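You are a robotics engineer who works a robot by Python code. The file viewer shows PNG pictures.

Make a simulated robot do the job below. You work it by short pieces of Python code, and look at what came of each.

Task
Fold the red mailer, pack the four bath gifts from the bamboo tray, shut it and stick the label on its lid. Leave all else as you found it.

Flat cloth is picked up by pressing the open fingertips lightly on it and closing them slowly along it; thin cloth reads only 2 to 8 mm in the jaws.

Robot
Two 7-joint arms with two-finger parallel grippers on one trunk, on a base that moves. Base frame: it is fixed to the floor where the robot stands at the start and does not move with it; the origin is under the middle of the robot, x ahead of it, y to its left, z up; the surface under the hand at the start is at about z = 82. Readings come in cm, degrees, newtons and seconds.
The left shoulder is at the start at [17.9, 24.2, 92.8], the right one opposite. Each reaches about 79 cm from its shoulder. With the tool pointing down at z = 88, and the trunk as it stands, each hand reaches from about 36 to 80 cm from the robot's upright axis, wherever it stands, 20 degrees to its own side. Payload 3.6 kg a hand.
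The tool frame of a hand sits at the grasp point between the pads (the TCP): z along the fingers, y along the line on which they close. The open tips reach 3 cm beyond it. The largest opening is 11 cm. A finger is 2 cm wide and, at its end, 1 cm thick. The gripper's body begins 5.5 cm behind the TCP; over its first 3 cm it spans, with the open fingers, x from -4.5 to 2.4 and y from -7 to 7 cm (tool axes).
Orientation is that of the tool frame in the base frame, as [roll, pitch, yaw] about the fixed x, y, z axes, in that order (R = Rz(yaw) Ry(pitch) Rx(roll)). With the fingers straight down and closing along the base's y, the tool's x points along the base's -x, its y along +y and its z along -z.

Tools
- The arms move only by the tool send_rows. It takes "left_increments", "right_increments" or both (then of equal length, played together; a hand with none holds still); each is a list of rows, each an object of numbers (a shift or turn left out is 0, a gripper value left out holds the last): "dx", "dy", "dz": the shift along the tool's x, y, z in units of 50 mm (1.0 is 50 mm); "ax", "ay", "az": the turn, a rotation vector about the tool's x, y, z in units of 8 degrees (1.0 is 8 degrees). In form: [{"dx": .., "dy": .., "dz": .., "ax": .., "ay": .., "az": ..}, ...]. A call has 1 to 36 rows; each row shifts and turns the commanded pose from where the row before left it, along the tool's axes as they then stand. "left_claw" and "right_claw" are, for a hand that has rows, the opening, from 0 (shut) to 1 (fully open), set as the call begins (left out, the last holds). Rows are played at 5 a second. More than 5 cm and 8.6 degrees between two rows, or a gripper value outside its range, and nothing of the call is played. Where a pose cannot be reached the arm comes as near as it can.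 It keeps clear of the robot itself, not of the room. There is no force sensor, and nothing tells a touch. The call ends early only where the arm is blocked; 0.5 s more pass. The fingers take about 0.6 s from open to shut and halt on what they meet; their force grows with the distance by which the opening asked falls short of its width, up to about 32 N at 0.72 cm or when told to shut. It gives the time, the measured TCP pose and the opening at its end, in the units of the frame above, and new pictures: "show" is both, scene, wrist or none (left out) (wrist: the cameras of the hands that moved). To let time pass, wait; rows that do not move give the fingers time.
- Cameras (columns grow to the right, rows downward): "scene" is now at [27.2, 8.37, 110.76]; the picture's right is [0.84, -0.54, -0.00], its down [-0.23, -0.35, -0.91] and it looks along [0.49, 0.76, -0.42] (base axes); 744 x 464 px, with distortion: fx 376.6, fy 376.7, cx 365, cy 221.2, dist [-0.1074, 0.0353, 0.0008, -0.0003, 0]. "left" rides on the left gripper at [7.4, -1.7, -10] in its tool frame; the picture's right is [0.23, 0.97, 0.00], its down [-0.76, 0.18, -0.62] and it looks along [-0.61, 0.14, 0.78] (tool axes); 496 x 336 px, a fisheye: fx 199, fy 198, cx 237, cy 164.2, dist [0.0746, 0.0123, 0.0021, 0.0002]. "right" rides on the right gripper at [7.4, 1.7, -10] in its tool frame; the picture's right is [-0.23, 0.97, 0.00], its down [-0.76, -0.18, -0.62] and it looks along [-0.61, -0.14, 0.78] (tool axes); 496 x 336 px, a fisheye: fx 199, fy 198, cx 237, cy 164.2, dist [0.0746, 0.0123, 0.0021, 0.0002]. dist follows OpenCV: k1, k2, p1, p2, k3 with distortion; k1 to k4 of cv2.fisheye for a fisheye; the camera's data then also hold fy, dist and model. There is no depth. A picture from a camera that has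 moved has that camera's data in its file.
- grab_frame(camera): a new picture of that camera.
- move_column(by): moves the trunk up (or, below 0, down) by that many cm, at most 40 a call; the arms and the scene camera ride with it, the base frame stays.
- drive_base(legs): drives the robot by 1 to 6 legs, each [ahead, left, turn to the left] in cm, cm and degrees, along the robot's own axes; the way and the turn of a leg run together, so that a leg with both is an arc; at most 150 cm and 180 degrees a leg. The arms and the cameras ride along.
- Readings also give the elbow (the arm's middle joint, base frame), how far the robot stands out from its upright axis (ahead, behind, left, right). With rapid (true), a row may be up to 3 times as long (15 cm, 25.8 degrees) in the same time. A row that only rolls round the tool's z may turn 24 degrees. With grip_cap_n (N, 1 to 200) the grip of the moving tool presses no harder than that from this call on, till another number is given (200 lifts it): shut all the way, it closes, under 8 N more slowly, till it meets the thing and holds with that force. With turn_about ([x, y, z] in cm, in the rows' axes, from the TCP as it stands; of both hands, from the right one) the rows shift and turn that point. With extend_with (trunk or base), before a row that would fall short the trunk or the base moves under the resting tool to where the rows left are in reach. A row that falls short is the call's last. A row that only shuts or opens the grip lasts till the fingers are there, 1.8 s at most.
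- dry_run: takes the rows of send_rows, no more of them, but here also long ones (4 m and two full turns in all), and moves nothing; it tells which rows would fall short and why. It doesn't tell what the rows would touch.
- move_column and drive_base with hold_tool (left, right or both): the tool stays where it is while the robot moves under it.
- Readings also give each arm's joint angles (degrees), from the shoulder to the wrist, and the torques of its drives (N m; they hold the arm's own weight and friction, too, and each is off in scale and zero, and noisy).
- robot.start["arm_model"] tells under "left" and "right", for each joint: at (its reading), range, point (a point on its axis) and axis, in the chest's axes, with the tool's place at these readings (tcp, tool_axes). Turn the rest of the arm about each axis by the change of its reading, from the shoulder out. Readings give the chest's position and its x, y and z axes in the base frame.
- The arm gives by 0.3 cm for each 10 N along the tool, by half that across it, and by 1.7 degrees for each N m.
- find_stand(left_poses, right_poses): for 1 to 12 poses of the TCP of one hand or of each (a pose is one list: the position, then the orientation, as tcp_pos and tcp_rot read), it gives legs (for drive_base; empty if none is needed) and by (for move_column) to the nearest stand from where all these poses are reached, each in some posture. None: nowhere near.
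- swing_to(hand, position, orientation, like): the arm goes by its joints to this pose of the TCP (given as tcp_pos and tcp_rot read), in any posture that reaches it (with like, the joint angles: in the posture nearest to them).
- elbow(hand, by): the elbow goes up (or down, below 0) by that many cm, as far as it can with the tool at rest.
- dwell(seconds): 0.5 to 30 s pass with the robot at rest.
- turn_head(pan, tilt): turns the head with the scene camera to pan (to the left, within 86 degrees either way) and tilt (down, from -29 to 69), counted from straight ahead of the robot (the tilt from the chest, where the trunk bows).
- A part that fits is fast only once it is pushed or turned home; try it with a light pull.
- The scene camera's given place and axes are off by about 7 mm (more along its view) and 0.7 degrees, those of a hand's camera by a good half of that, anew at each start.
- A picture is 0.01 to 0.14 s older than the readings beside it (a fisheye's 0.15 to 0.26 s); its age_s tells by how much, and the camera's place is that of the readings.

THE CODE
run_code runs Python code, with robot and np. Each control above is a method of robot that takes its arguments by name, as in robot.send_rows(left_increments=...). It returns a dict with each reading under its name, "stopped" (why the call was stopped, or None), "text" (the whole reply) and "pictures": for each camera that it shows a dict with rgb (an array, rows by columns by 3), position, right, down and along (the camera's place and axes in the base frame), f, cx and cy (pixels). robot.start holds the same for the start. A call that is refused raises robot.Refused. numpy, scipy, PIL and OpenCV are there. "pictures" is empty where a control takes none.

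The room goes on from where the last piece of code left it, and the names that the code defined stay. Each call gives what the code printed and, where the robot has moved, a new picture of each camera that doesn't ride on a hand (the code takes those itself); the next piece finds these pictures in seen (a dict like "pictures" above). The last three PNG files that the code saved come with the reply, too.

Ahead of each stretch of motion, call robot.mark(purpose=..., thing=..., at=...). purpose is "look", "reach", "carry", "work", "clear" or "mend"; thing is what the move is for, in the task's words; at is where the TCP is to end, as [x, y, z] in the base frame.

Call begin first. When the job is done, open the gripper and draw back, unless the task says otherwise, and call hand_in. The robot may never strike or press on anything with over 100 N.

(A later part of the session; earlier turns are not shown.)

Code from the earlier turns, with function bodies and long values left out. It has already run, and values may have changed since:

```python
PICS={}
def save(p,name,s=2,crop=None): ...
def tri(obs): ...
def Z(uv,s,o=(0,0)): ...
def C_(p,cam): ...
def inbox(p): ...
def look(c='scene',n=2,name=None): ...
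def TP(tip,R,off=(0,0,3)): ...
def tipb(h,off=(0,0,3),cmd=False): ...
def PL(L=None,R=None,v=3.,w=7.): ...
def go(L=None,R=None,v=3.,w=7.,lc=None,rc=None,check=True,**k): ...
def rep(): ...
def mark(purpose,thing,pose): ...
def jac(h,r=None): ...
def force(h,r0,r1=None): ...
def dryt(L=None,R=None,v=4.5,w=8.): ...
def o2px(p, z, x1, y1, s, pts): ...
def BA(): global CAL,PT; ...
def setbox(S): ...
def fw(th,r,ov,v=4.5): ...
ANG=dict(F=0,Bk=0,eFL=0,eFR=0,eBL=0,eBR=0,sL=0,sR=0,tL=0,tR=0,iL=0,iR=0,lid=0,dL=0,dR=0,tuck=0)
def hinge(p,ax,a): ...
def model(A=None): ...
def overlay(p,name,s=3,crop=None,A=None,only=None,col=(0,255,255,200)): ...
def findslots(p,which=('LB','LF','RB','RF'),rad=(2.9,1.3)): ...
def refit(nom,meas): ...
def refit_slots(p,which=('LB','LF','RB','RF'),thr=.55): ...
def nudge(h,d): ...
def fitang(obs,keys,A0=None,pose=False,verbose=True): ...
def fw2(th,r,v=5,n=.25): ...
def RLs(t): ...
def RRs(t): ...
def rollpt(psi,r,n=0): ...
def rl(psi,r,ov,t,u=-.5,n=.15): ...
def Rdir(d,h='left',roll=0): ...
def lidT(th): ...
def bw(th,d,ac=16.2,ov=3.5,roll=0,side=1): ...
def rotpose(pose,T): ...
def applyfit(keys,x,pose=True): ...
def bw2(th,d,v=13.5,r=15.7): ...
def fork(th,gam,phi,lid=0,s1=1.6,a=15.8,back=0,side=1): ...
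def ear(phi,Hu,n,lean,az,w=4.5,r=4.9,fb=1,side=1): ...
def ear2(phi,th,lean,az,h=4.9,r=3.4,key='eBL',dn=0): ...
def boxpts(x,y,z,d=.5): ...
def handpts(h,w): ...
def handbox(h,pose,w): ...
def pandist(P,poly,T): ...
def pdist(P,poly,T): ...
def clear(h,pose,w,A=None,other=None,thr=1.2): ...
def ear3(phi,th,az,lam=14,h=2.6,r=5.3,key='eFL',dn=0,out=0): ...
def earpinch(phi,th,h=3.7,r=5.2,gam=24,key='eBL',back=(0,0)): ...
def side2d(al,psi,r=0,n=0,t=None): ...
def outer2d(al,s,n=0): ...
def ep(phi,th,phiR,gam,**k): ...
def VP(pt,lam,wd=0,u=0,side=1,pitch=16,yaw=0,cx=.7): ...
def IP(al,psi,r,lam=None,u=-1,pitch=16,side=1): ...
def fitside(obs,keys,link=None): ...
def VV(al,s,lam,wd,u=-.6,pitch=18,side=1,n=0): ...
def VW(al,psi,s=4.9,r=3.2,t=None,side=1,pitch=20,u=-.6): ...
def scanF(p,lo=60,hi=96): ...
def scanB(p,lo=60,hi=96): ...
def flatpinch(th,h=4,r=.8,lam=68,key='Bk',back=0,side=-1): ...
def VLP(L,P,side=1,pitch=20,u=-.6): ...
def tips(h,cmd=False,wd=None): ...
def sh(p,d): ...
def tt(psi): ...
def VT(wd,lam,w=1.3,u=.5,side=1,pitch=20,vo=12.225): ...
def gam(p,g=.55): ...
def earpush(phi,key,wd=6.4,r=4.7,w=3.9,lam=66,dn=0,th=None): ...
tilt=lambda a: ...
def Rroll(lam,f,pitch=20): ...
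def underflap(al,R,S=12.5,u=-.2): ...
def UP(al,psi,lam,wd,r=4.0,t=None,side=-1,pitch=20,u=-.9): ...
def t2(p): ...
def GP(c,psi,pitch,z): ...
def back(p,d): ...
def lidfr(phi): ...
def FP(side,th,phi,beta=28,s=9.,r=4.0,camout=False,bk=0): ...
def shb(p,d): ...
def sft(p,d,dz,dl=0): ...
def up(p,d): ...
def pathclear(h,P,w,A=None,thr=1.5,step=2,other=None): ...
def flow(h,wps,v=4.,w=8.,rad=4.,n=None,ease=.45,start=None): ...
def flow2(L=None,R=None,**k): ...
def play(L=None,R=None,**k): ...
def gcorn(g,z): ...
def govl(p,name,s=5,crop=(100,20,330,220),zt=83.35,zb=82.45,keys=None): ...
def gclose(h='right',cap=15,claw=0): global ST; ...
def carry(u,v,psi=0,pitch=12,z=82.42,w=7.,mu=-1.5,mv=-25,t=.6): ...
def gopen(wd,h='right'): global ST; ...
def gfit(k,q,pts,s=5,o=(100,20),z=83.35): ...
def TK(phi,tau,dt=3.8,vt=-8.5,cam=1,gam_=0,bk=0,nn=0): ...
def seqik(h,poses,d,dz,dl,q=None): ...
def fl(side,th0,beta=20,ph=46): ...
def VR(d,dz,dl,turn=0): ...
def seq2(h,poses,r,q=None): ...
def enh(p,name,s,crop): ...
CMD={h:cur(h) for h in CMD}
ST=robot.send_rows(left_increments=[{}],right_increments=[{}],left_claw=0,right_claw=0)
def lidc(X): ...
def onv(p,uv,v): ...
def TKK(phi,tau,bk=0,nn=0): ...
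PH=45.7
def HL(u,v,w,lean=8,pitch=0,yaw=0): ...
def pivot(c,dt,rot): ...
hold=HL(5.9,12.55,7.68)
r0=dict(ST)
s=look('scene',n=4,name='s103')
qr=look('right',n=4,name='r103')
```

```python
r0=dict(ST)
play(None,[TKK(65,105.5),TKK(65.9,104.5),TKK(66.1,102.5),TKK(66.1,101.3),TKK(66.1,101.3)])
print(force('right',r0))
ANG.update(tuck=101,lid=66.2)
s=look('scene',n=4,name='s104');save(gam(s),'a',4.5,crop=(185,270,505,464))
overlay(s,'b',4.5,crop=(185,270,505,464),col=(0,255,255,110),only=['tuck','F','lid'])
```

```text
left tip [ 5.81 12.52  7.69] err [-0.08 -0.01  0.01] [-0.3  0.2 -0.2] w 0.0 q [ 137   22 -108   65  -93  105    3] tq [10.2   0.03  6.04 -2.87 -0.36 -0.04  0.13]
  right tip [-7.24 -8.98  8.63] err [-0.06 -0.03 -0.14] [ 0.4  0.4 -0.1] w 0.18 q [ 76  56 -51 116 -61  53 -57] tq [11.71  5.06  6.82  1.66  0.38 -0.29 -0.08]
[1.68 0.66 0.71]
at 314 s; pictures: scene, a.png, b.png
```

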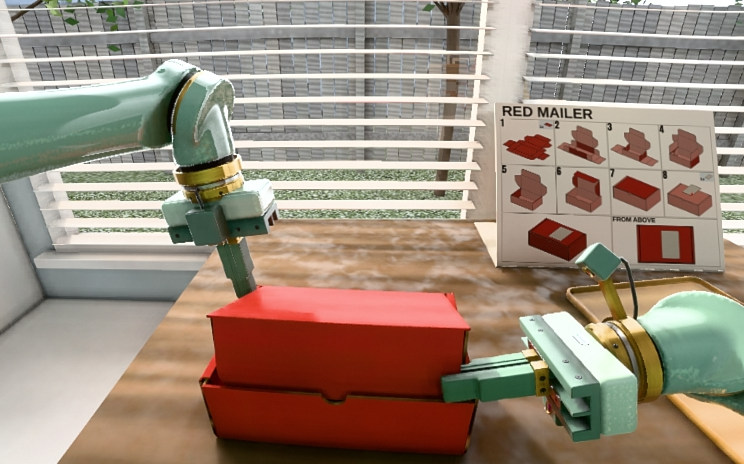

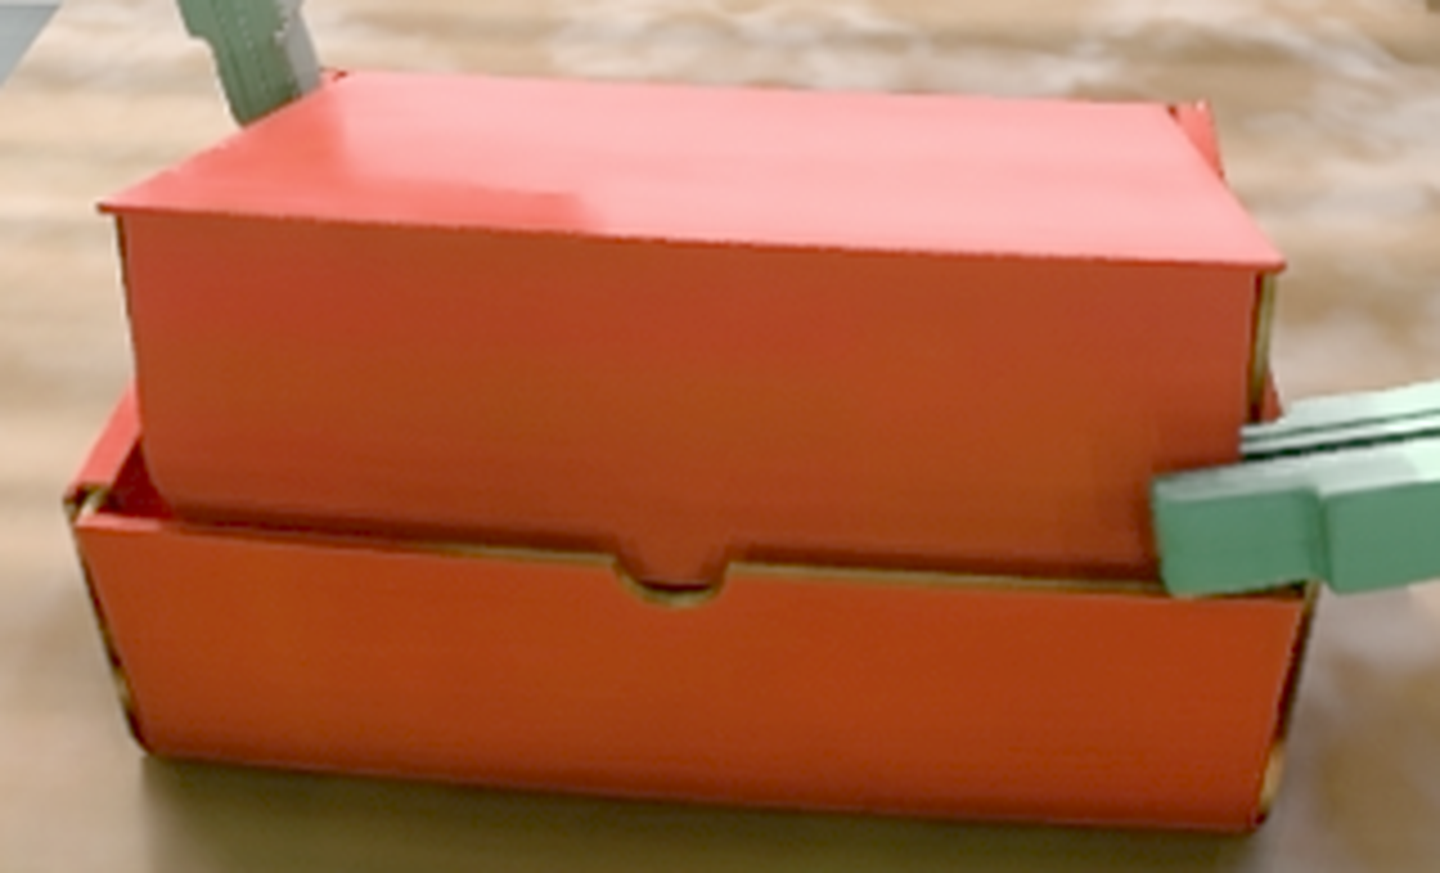

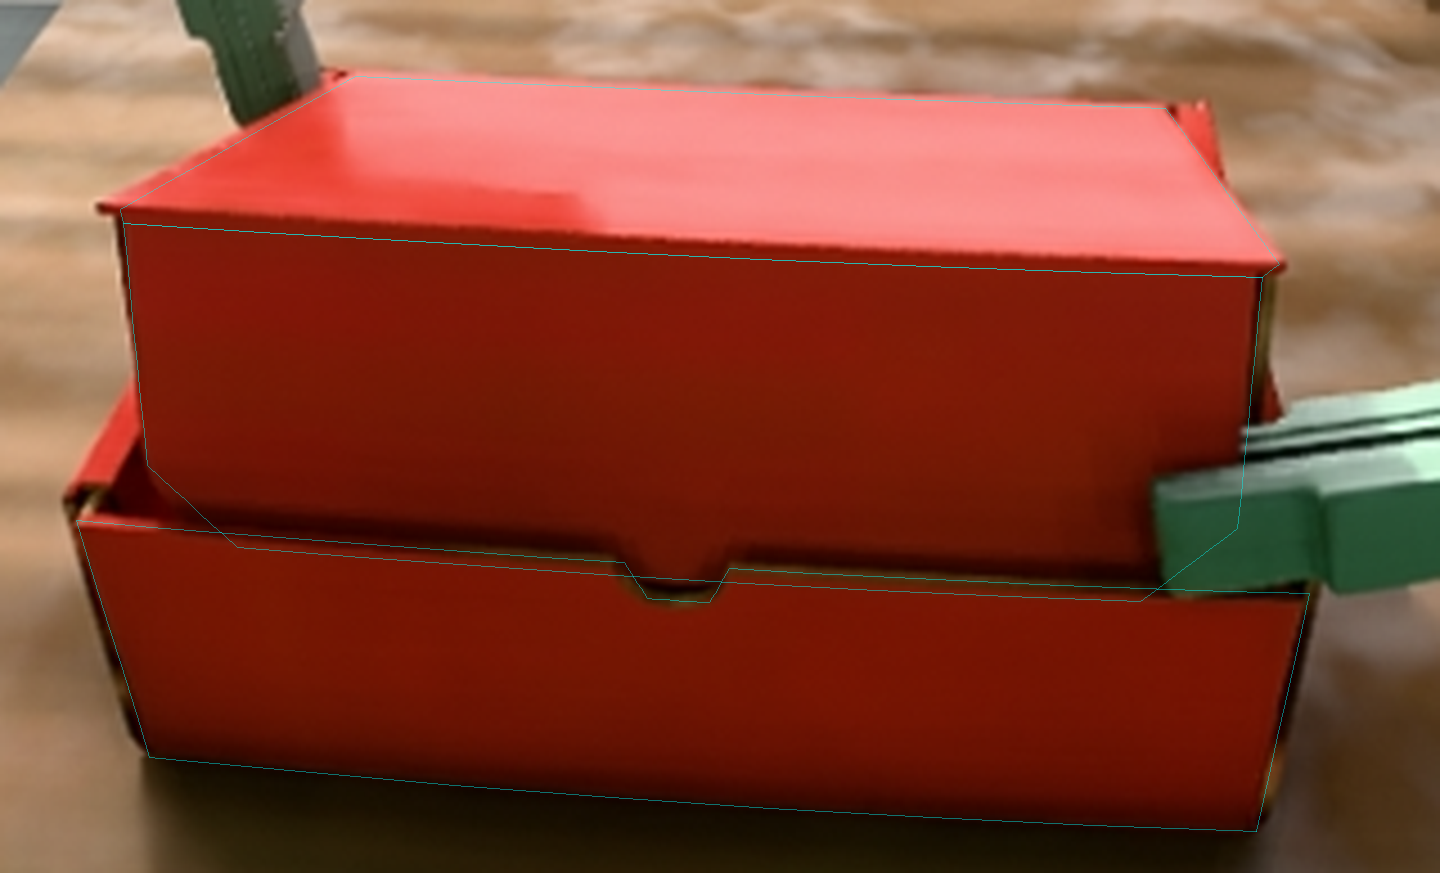

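```python
def LPz(phi,s=12.3,v=.5,off=0):
    H,S,D=lidfr(phi);P=H+s*S-(.125+off)*D
    return HL(P[0]+1.,v,P[2],lean=0)
touch=LPz(66.)
FL=flow('left',[sh(CMD['left'],(-.3,.4,4.5)),sh(touch,(1.5,1,2.3)),up(touch,.6)],v=3,w=6,rad=[2.5,2],ease=.4)+[up(touch,.1)]
pathclear('left',FL[1:],0,thr=1.,step=1,other=(CMD['right'],.2))
t=dryt(FL+[LPz(p) for p in (72,80,88,93)],None,4.95,8.55);print(t);assert 'every row' in t[1]
mark('reach','lid of the mailer, to press it shut',touch)
play(FL,[TKK(66.1,100.2)]*len(FL))
s=look('scene',n=4,name='s105');save(gam(s),'a',4.5,crop=(185,230,505,464))
```

```text
left 7 [-2.6  0.5 13.3] f+-lid:0.70 f--lid:0.70
    left 8 [-2.6  0.5 12.8] f+-lid:0.24 f--lid:0.24
    left 8 [-2.6  0.5 12.8] f+-lid:0.24 f--lid:0.24
(14, 'every row is in reach')
  left tip [-2.52  0.48 12.78] err [ 0.04 -0.02 -0.04] [-0.   0.2  0.2] w 0.0 q [ 147    9 -106   75  -90  110   22] tq [ 9.36  1.53  7.37 -3.36  0.14  0.11  0.12]
  right tip [-7.32 -8.79  8.61] err [-0.05  0.16 -0.17] [ 0.2  0.4 -0.1] w 0.17 q [ 76  56 -51 116 -61  53 -55] tq [10.66  4.65  5.86  0.68  0.14 -0.34  0.12]
at 316 s; pictures: scene, a.png
```

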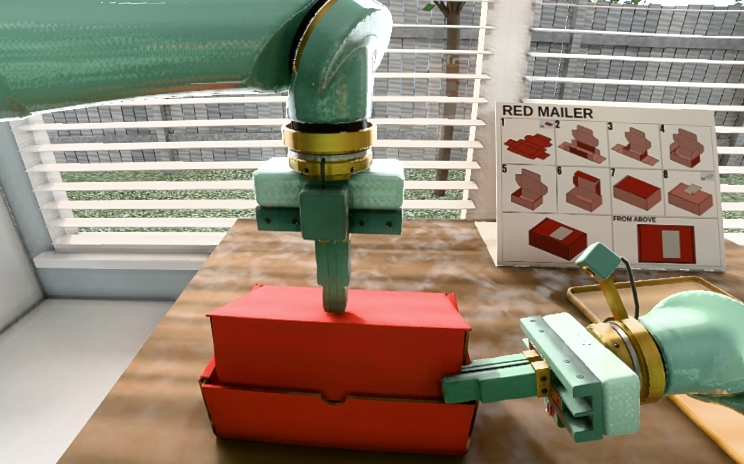

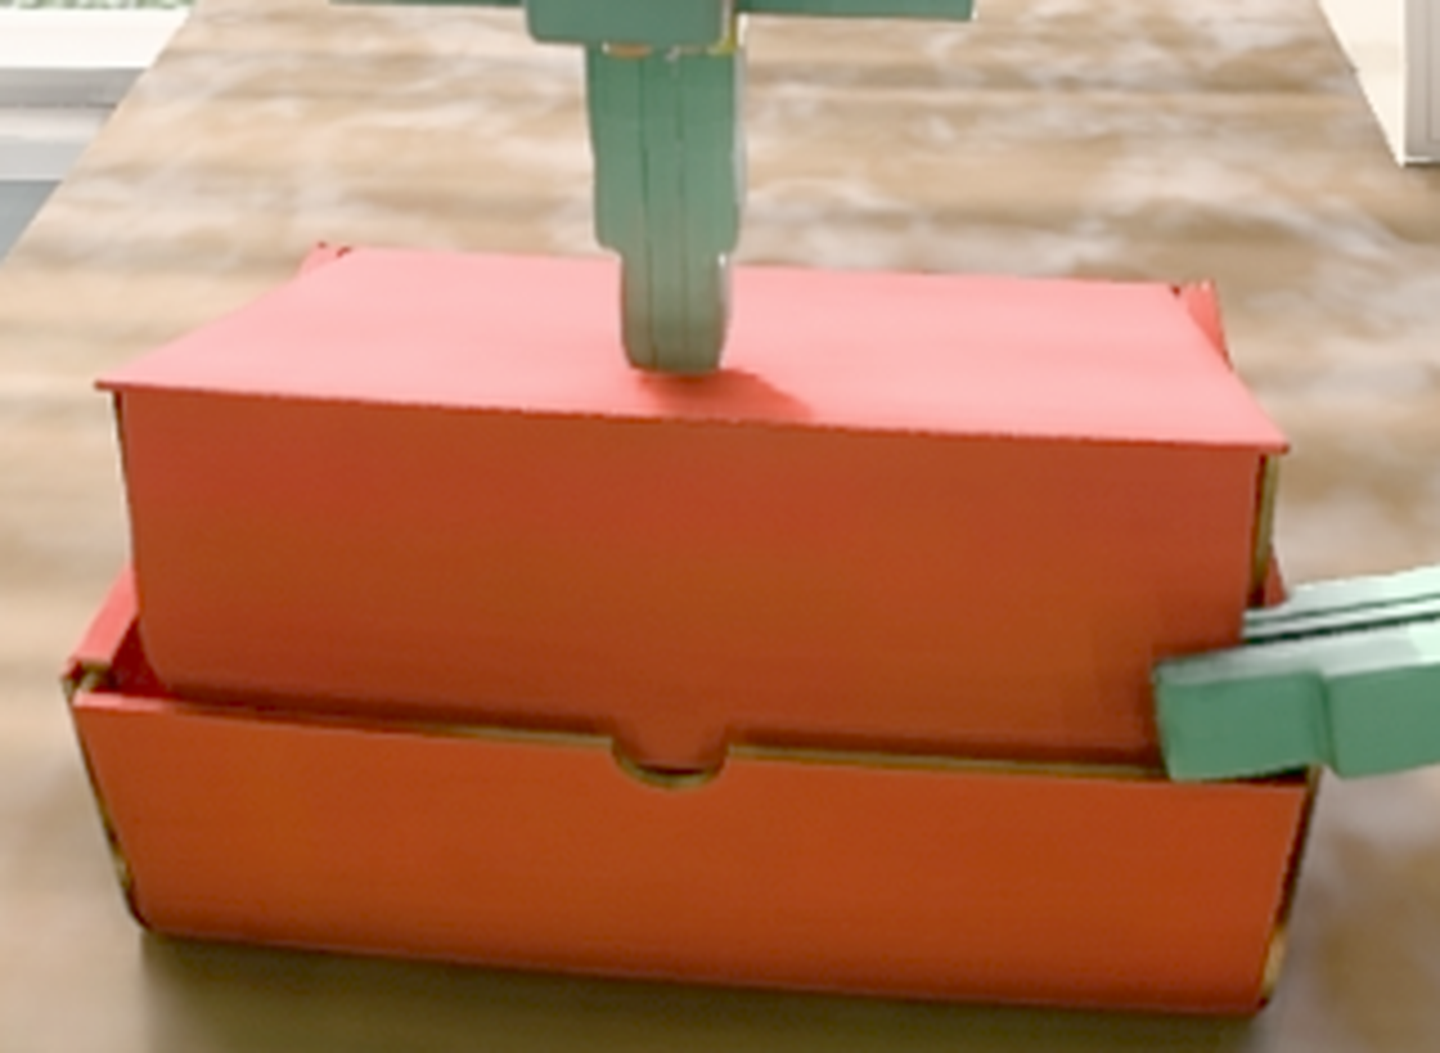

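```python
mark('clear','tuck flap of the lid',back(CMD['right'],6))
print(gopen(.62))
c=CMD['right']
play(None,[back(c,d) for d in (1.,2.8,5,6.)])
r0=dict(ST)
mark('work','press the lid shut',LPz(88))
play([LPz(p) for p in (67.5,70,73,76,79,82,85,87,88)],None)
print(force('left',r0))
ANG.update(tuck=92,lid=87.5)
s=look('scene',n=4,name='s106');save(gam(s),'a',4.5,crop=(185,250,505,464))
ql=look('left',n=2,name='l106');overlay(gam(ql),'b',3,crop=(40,0,460,260),col=(0,255,255,120))
qr=look('right',n=2,name='r106');overlay(gam(qr),'c',4,crop=(130,0,430,220),col=(0,255,255,120))
```

```text
0.51
  left tip [-2.53  0.5  12.75] err [ 0.03  0.   -0.07] [-0.   0.3  0.2] w 0.0 q [ 147    9 -106   75  -90  110   22] tq [ 9.71  1.05  7.41 -3.57  0.06 -0.01  0.12]
  right tip [ -7.   -14.86   9.9 ] err [-0.   -0.02  0.01] [ 0.1  0.5 -0.3] w 0.56 q [ 74  64 -46 114 -53  61 -66] tq [10.32  5.37  6.44  0.28  0.44 -0.11  0.15]
  left tip [-3.58  0.44  8.06] err [ 0.09 -0.06 -0.09] [-0.   0.3  0.2] w 0.0 q [ 142   12 -105   84  -92  104   31] tq [ 9.78  0.93  8.48 -3.29  0.25  0.02  0.12]
  right tip [ -6.96 -14.83   9.86] err [ 0.03  0.01 -0.03] [ 0.1  0.5 -0.3] w 0.56 q [ 74  64 -46 114 -53  61 -66] tq [ 9.86  5.95  6.66  0.41  0.55 -0.17  0.12]
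[ 1.14  1.04 -1.1 ]
at 320 s; pictures: scene, a.png, b.png, c.png
```

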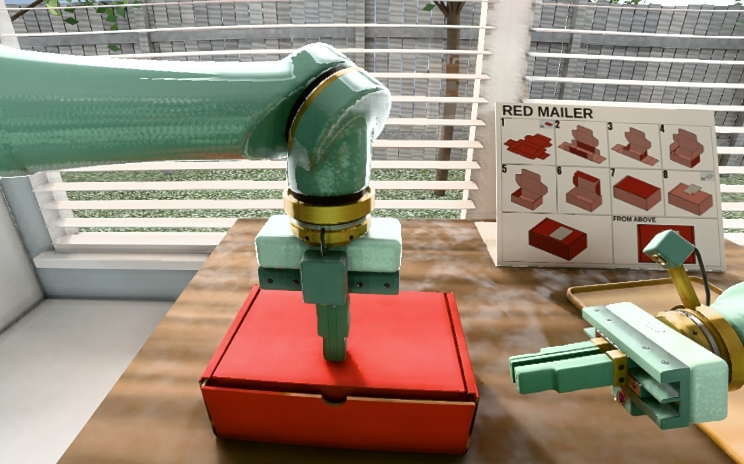

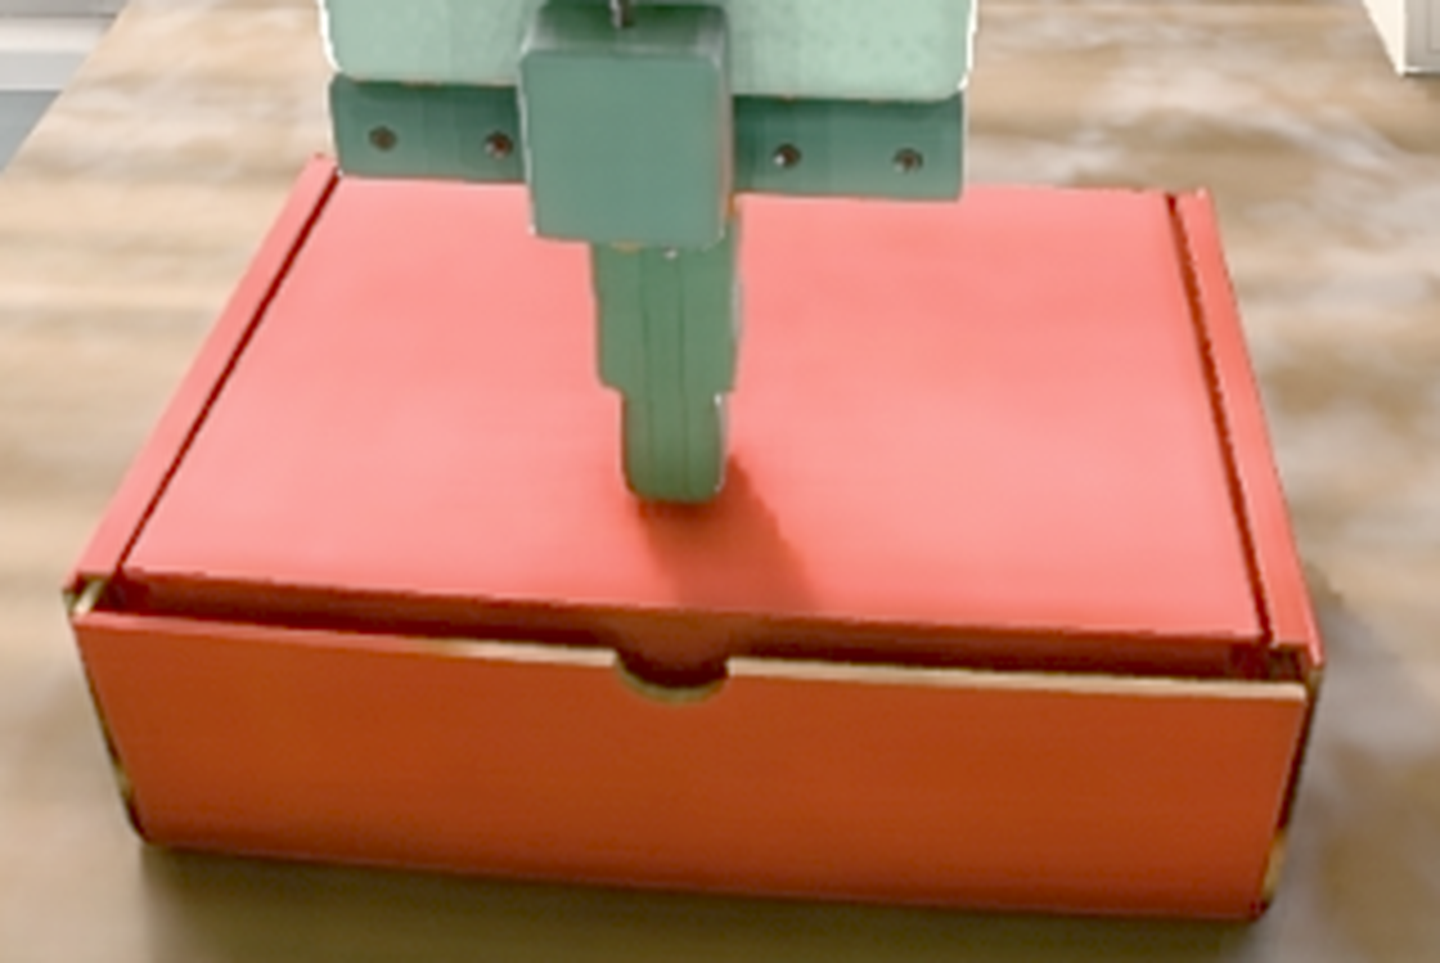

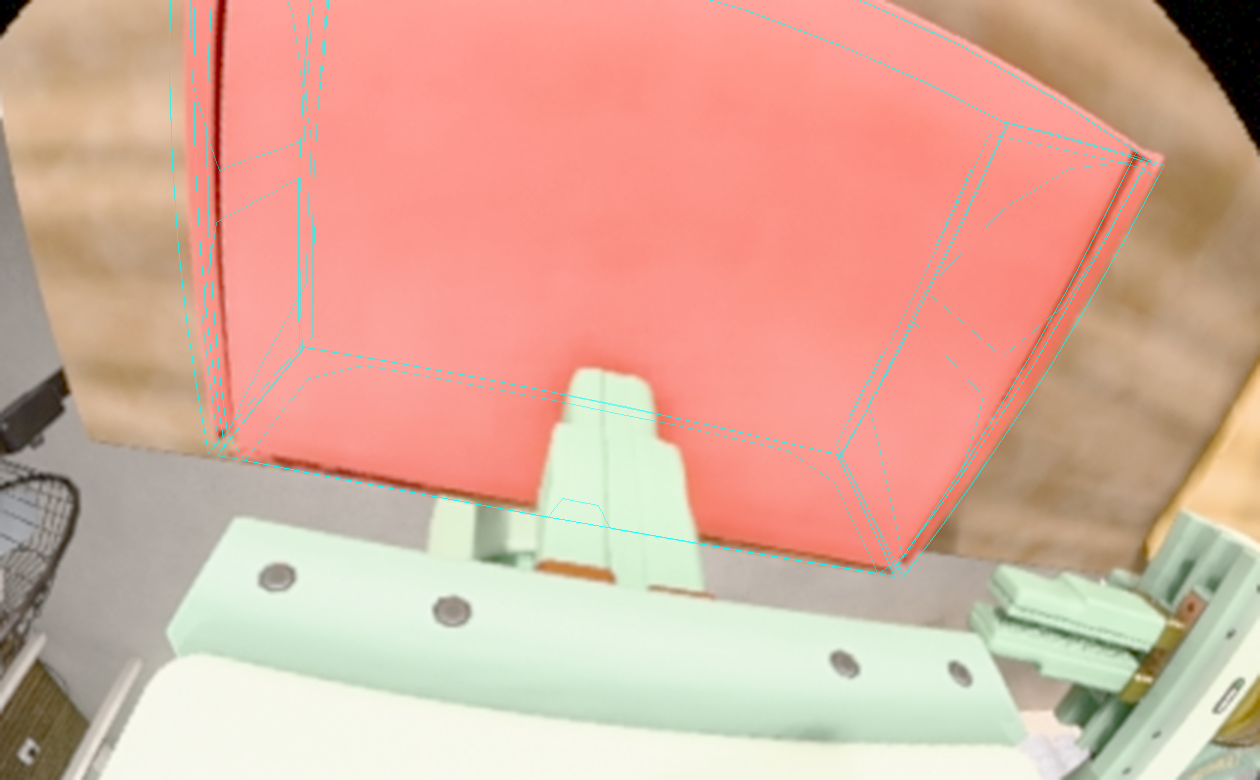

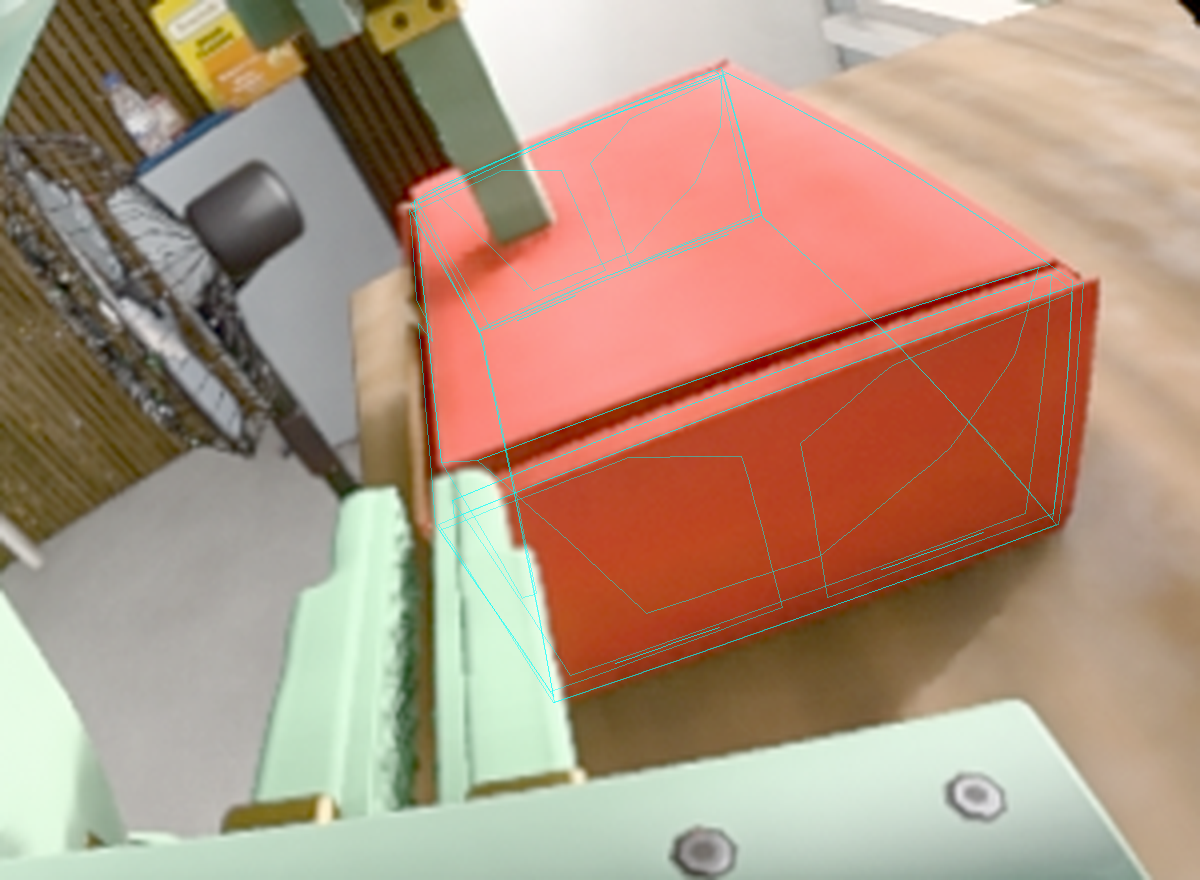

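```python
r0=dict(ST)
mark('work','press the lid shut',LPz(92))
play([LPz(p) for p in (89.3,90.5,91.5,92,92)],None)
print(force('left',r0))
s=look('scene',n=4,name='s107');save(gam(s),'a',4.5,crop=(185,250,505,464))
qr=look('right',n=2,name='r107');save(gam(qr),'c',4,crop=(130,0,430,220))
```

```text
left tip [-3.46  0.57  7.41] err [0.21 0.07 0.11] [-0.   0.1  0.1] w 0.0 q [ 142   12 -105   84  -92  103   32] tq [ 8.26  0.31  6.07 -2.56  0.11 -0.19  0.12]
  right tip [ -7.05 -14.83   9.88] err [-0.04  0.01 -0.01] [0.2 0.4 0. ] w 0.56 q [ 74  64 -47 114 -53  61 -66] tq [ 9.6   5.51  6.58  0.41  0.53 -0.18  0.11]
[-0.55 -0.88  5.32]
at 321 s; pictures: scene, a.png, c.png
```

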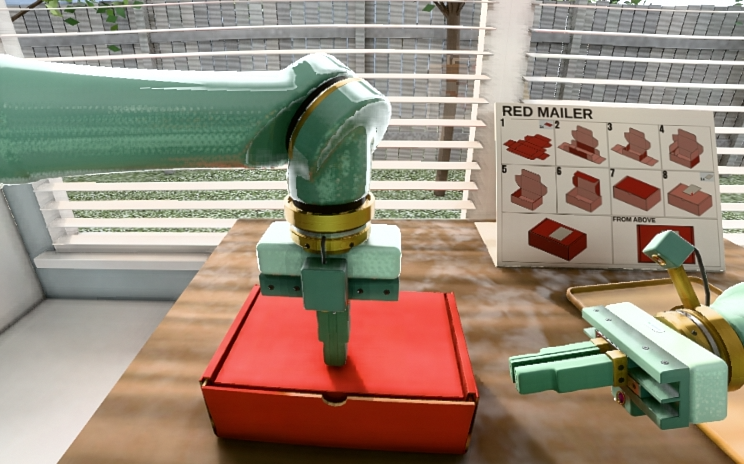

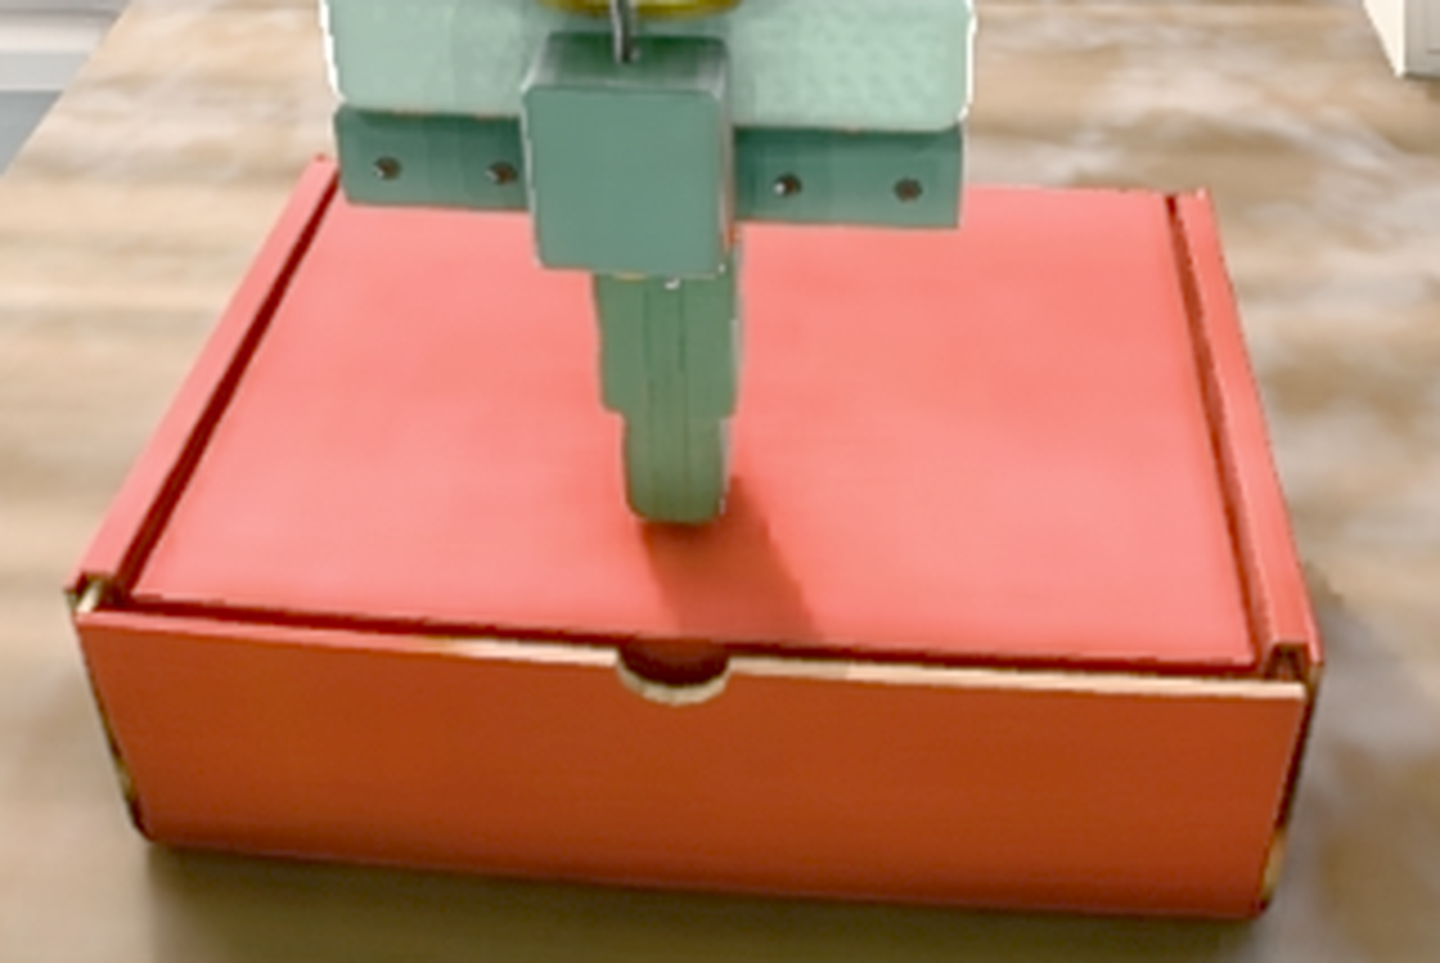

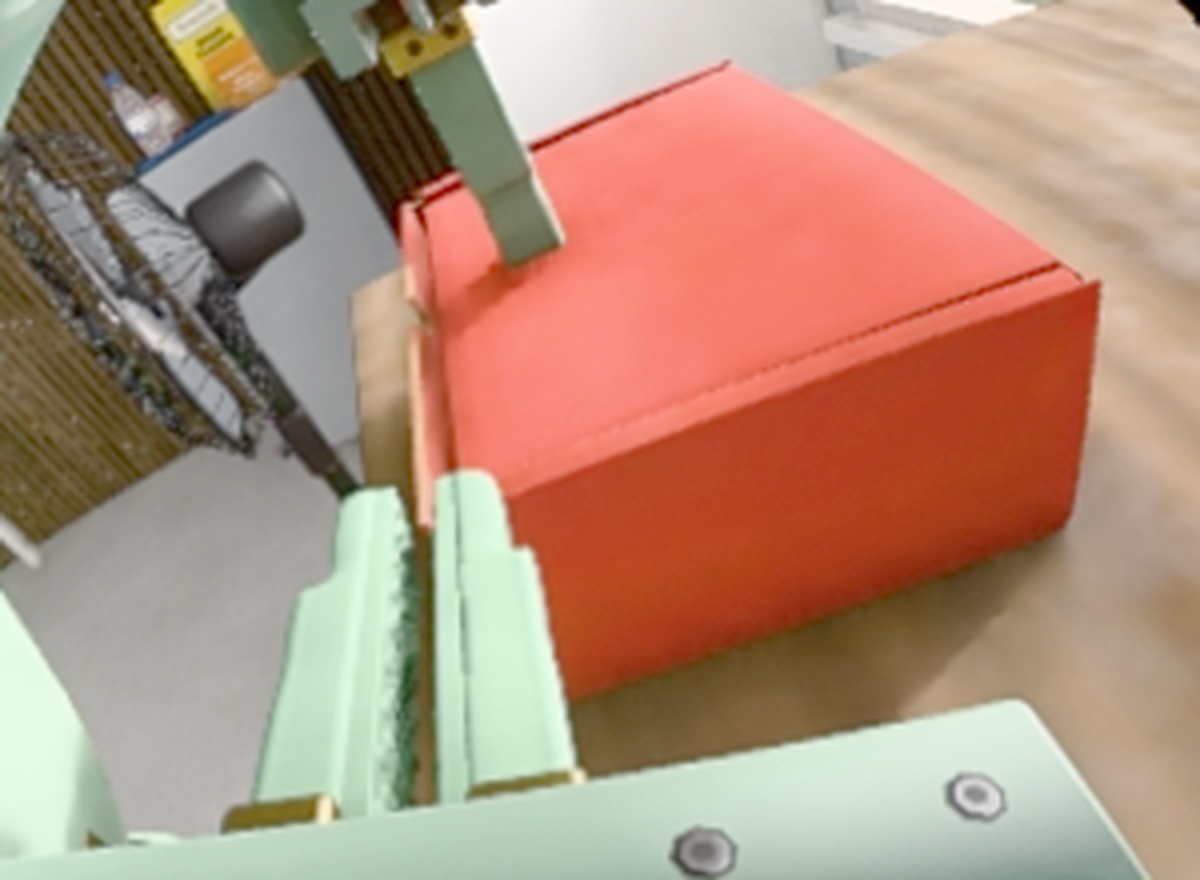

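```python
save(PICS['s3'],'a',9,crop=(345,195,455,305));save(PICS['right0'],'b',2.5);save(PICS['r3'],'c',2.5)
for k in ('right0','r3','s3','scene0','s1'): print(k,np.round(PICS[k]['position'],1),np.round(PICS[k]['along'],2))
```

```text
right0 [ 36.3   5.3 107.7] [ 0.61 -0.14 -0.78]
r3 [ 36.2 -19.7 111.2] [ 0.33 -0.53 -0.78]
s3 [ 14.9  -0.  136.2] [ 0.64 -0.   -0.77]
scene0 [ 27.2   8.4 110.8] [ 0.5   0.76 -0.42]
s1 [ 31.2   3.8 113. ] [ 0.91  0.37 -0.21]
at 321 s; pictures: a.png, b.png, c.png
```

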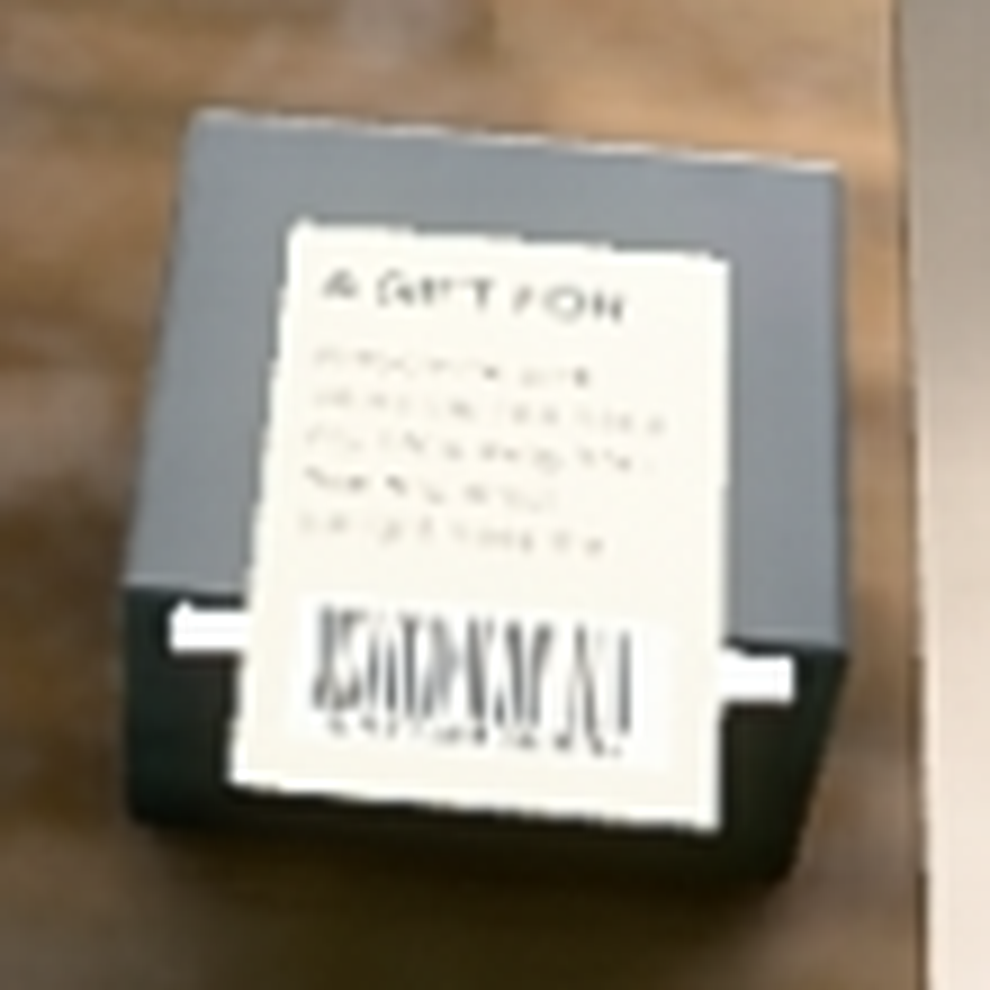

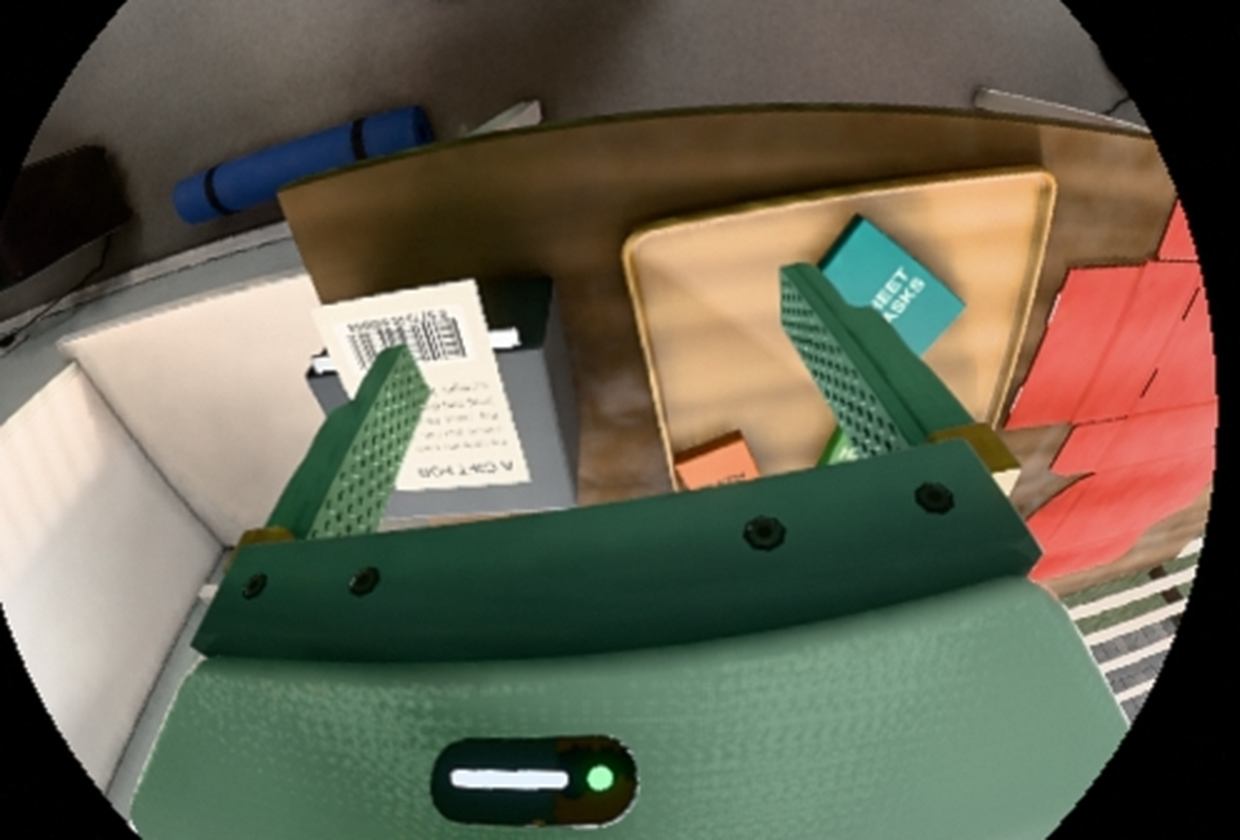

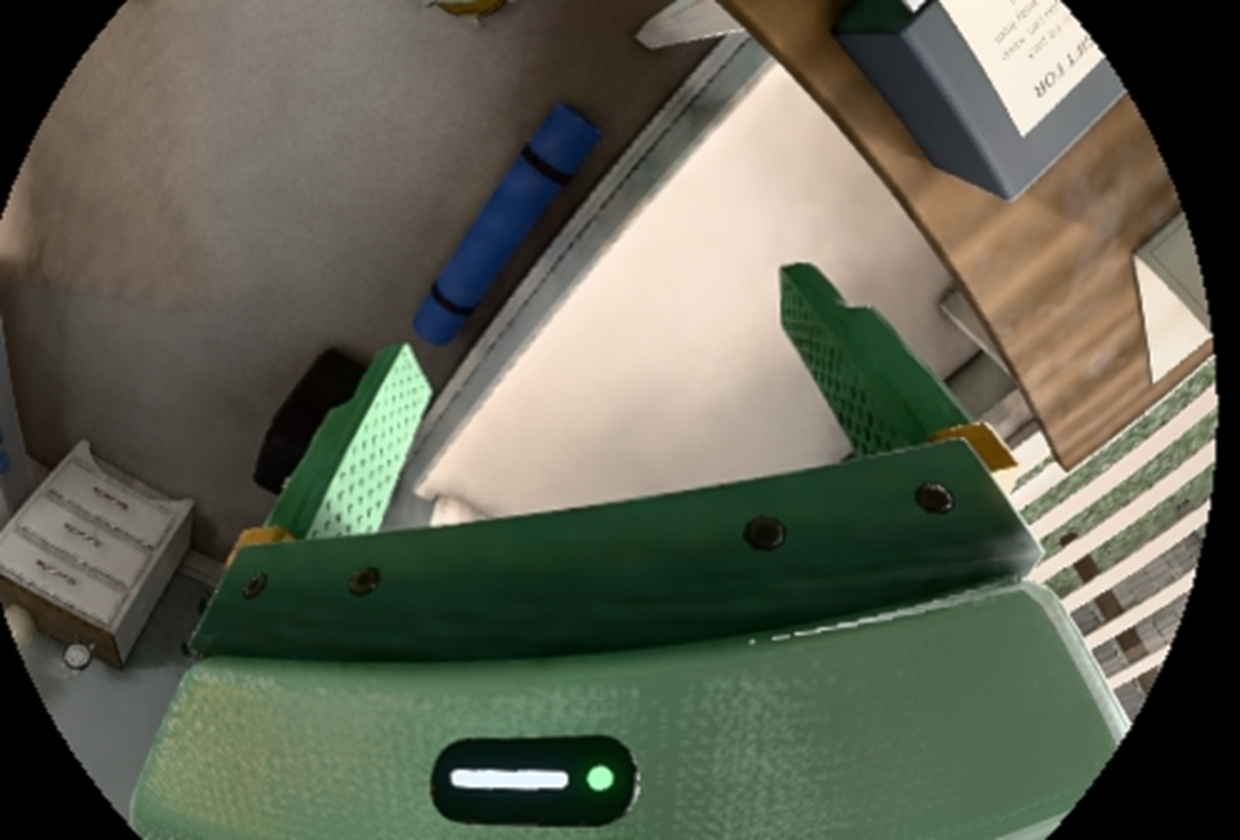

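```python
p3=C_(PICS['s3'],'scene');pr0=C_(PICS['right0'],'right');pr3=C_(PICS['r3'],'right')
z3=lambda uv:Z(uv,9,(345,195));z0=lambda uv:Z(uv,2.5)
L={'far L':[(p3,z3((291,222))),(pr0,z0((530,482)))],'far R':[(p3,z3((731,260))),(pr0,z0((393,491))),(pr3,z0((1023,137)))],'near L':[(p3,z3((228,780))),(pr0,z0((474,279)))],'near R':[(p3,z3((720,832))),(pr0,z0((311,310)))],
'disp front L':[(p3,z3((123,587))),(pr0,z0((541,346)))],'disp front R':[(p3,z3((848,651))),(pr0,z0((306,376))),(pr3,z0((903,35)))],'disp back R':[(p3,z3((843,168))),(pr3,z0((1010,199)))],'bar L':[(p3,z3((168,628))),(pr0,z0((519,338)))],'disp foot L':[(p3,z3((131,818))),(pr0,z0((553,280)))]}
LB={}
for k,o in L.items(): X,e=tri(o);LB[k]=X;print(k,X.round(2),np.round(e,2))
print('width',np.linalg.norm(LB['far L']-LB['far R']),np.linalg.norm(LB['near L']-LB['near R']),'length',np.linalg.norm(LB['far L']-LB['near L']),np.linalg.norm(LB['far R']-LB['near R']))
save(PICS['s3'],'a',10,crop=(280,100,385,165));save(PICS['s94'],'b',10,crop=(610,205,730,275));save(PICS['s91'],'c',10,crop=(600,85,720,155))
```

```text
far L [54.14 -2.01 89.95] [0.02 0.02]
far R [53.54 -9.8  89.77] [0.09 0.07 0.09]
near L [43.09 -0.93 89.62] [0.04 0.04]
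near R [42.47 -8.61 89.29] [0.11 0.11]
disp front L [46.61  0.79 89.72] [0.02 0.02]
disp front R [ 45.79 -11.02  89.16] [0.05 0.09 0.09]
disp back R [ 55.99 -12.04  89.36] [0.02 0.02]
bar L [46.    0.02 89.61] [0.1 0.1]
disp foot L [46.93  0.72 81.91] [0.08 0.08]
width 7.813391565752881 7.710248888820248 length 11.103774674380864 11.148817537606853
at 321 s; pictures: a.png, b.png, c.png
```

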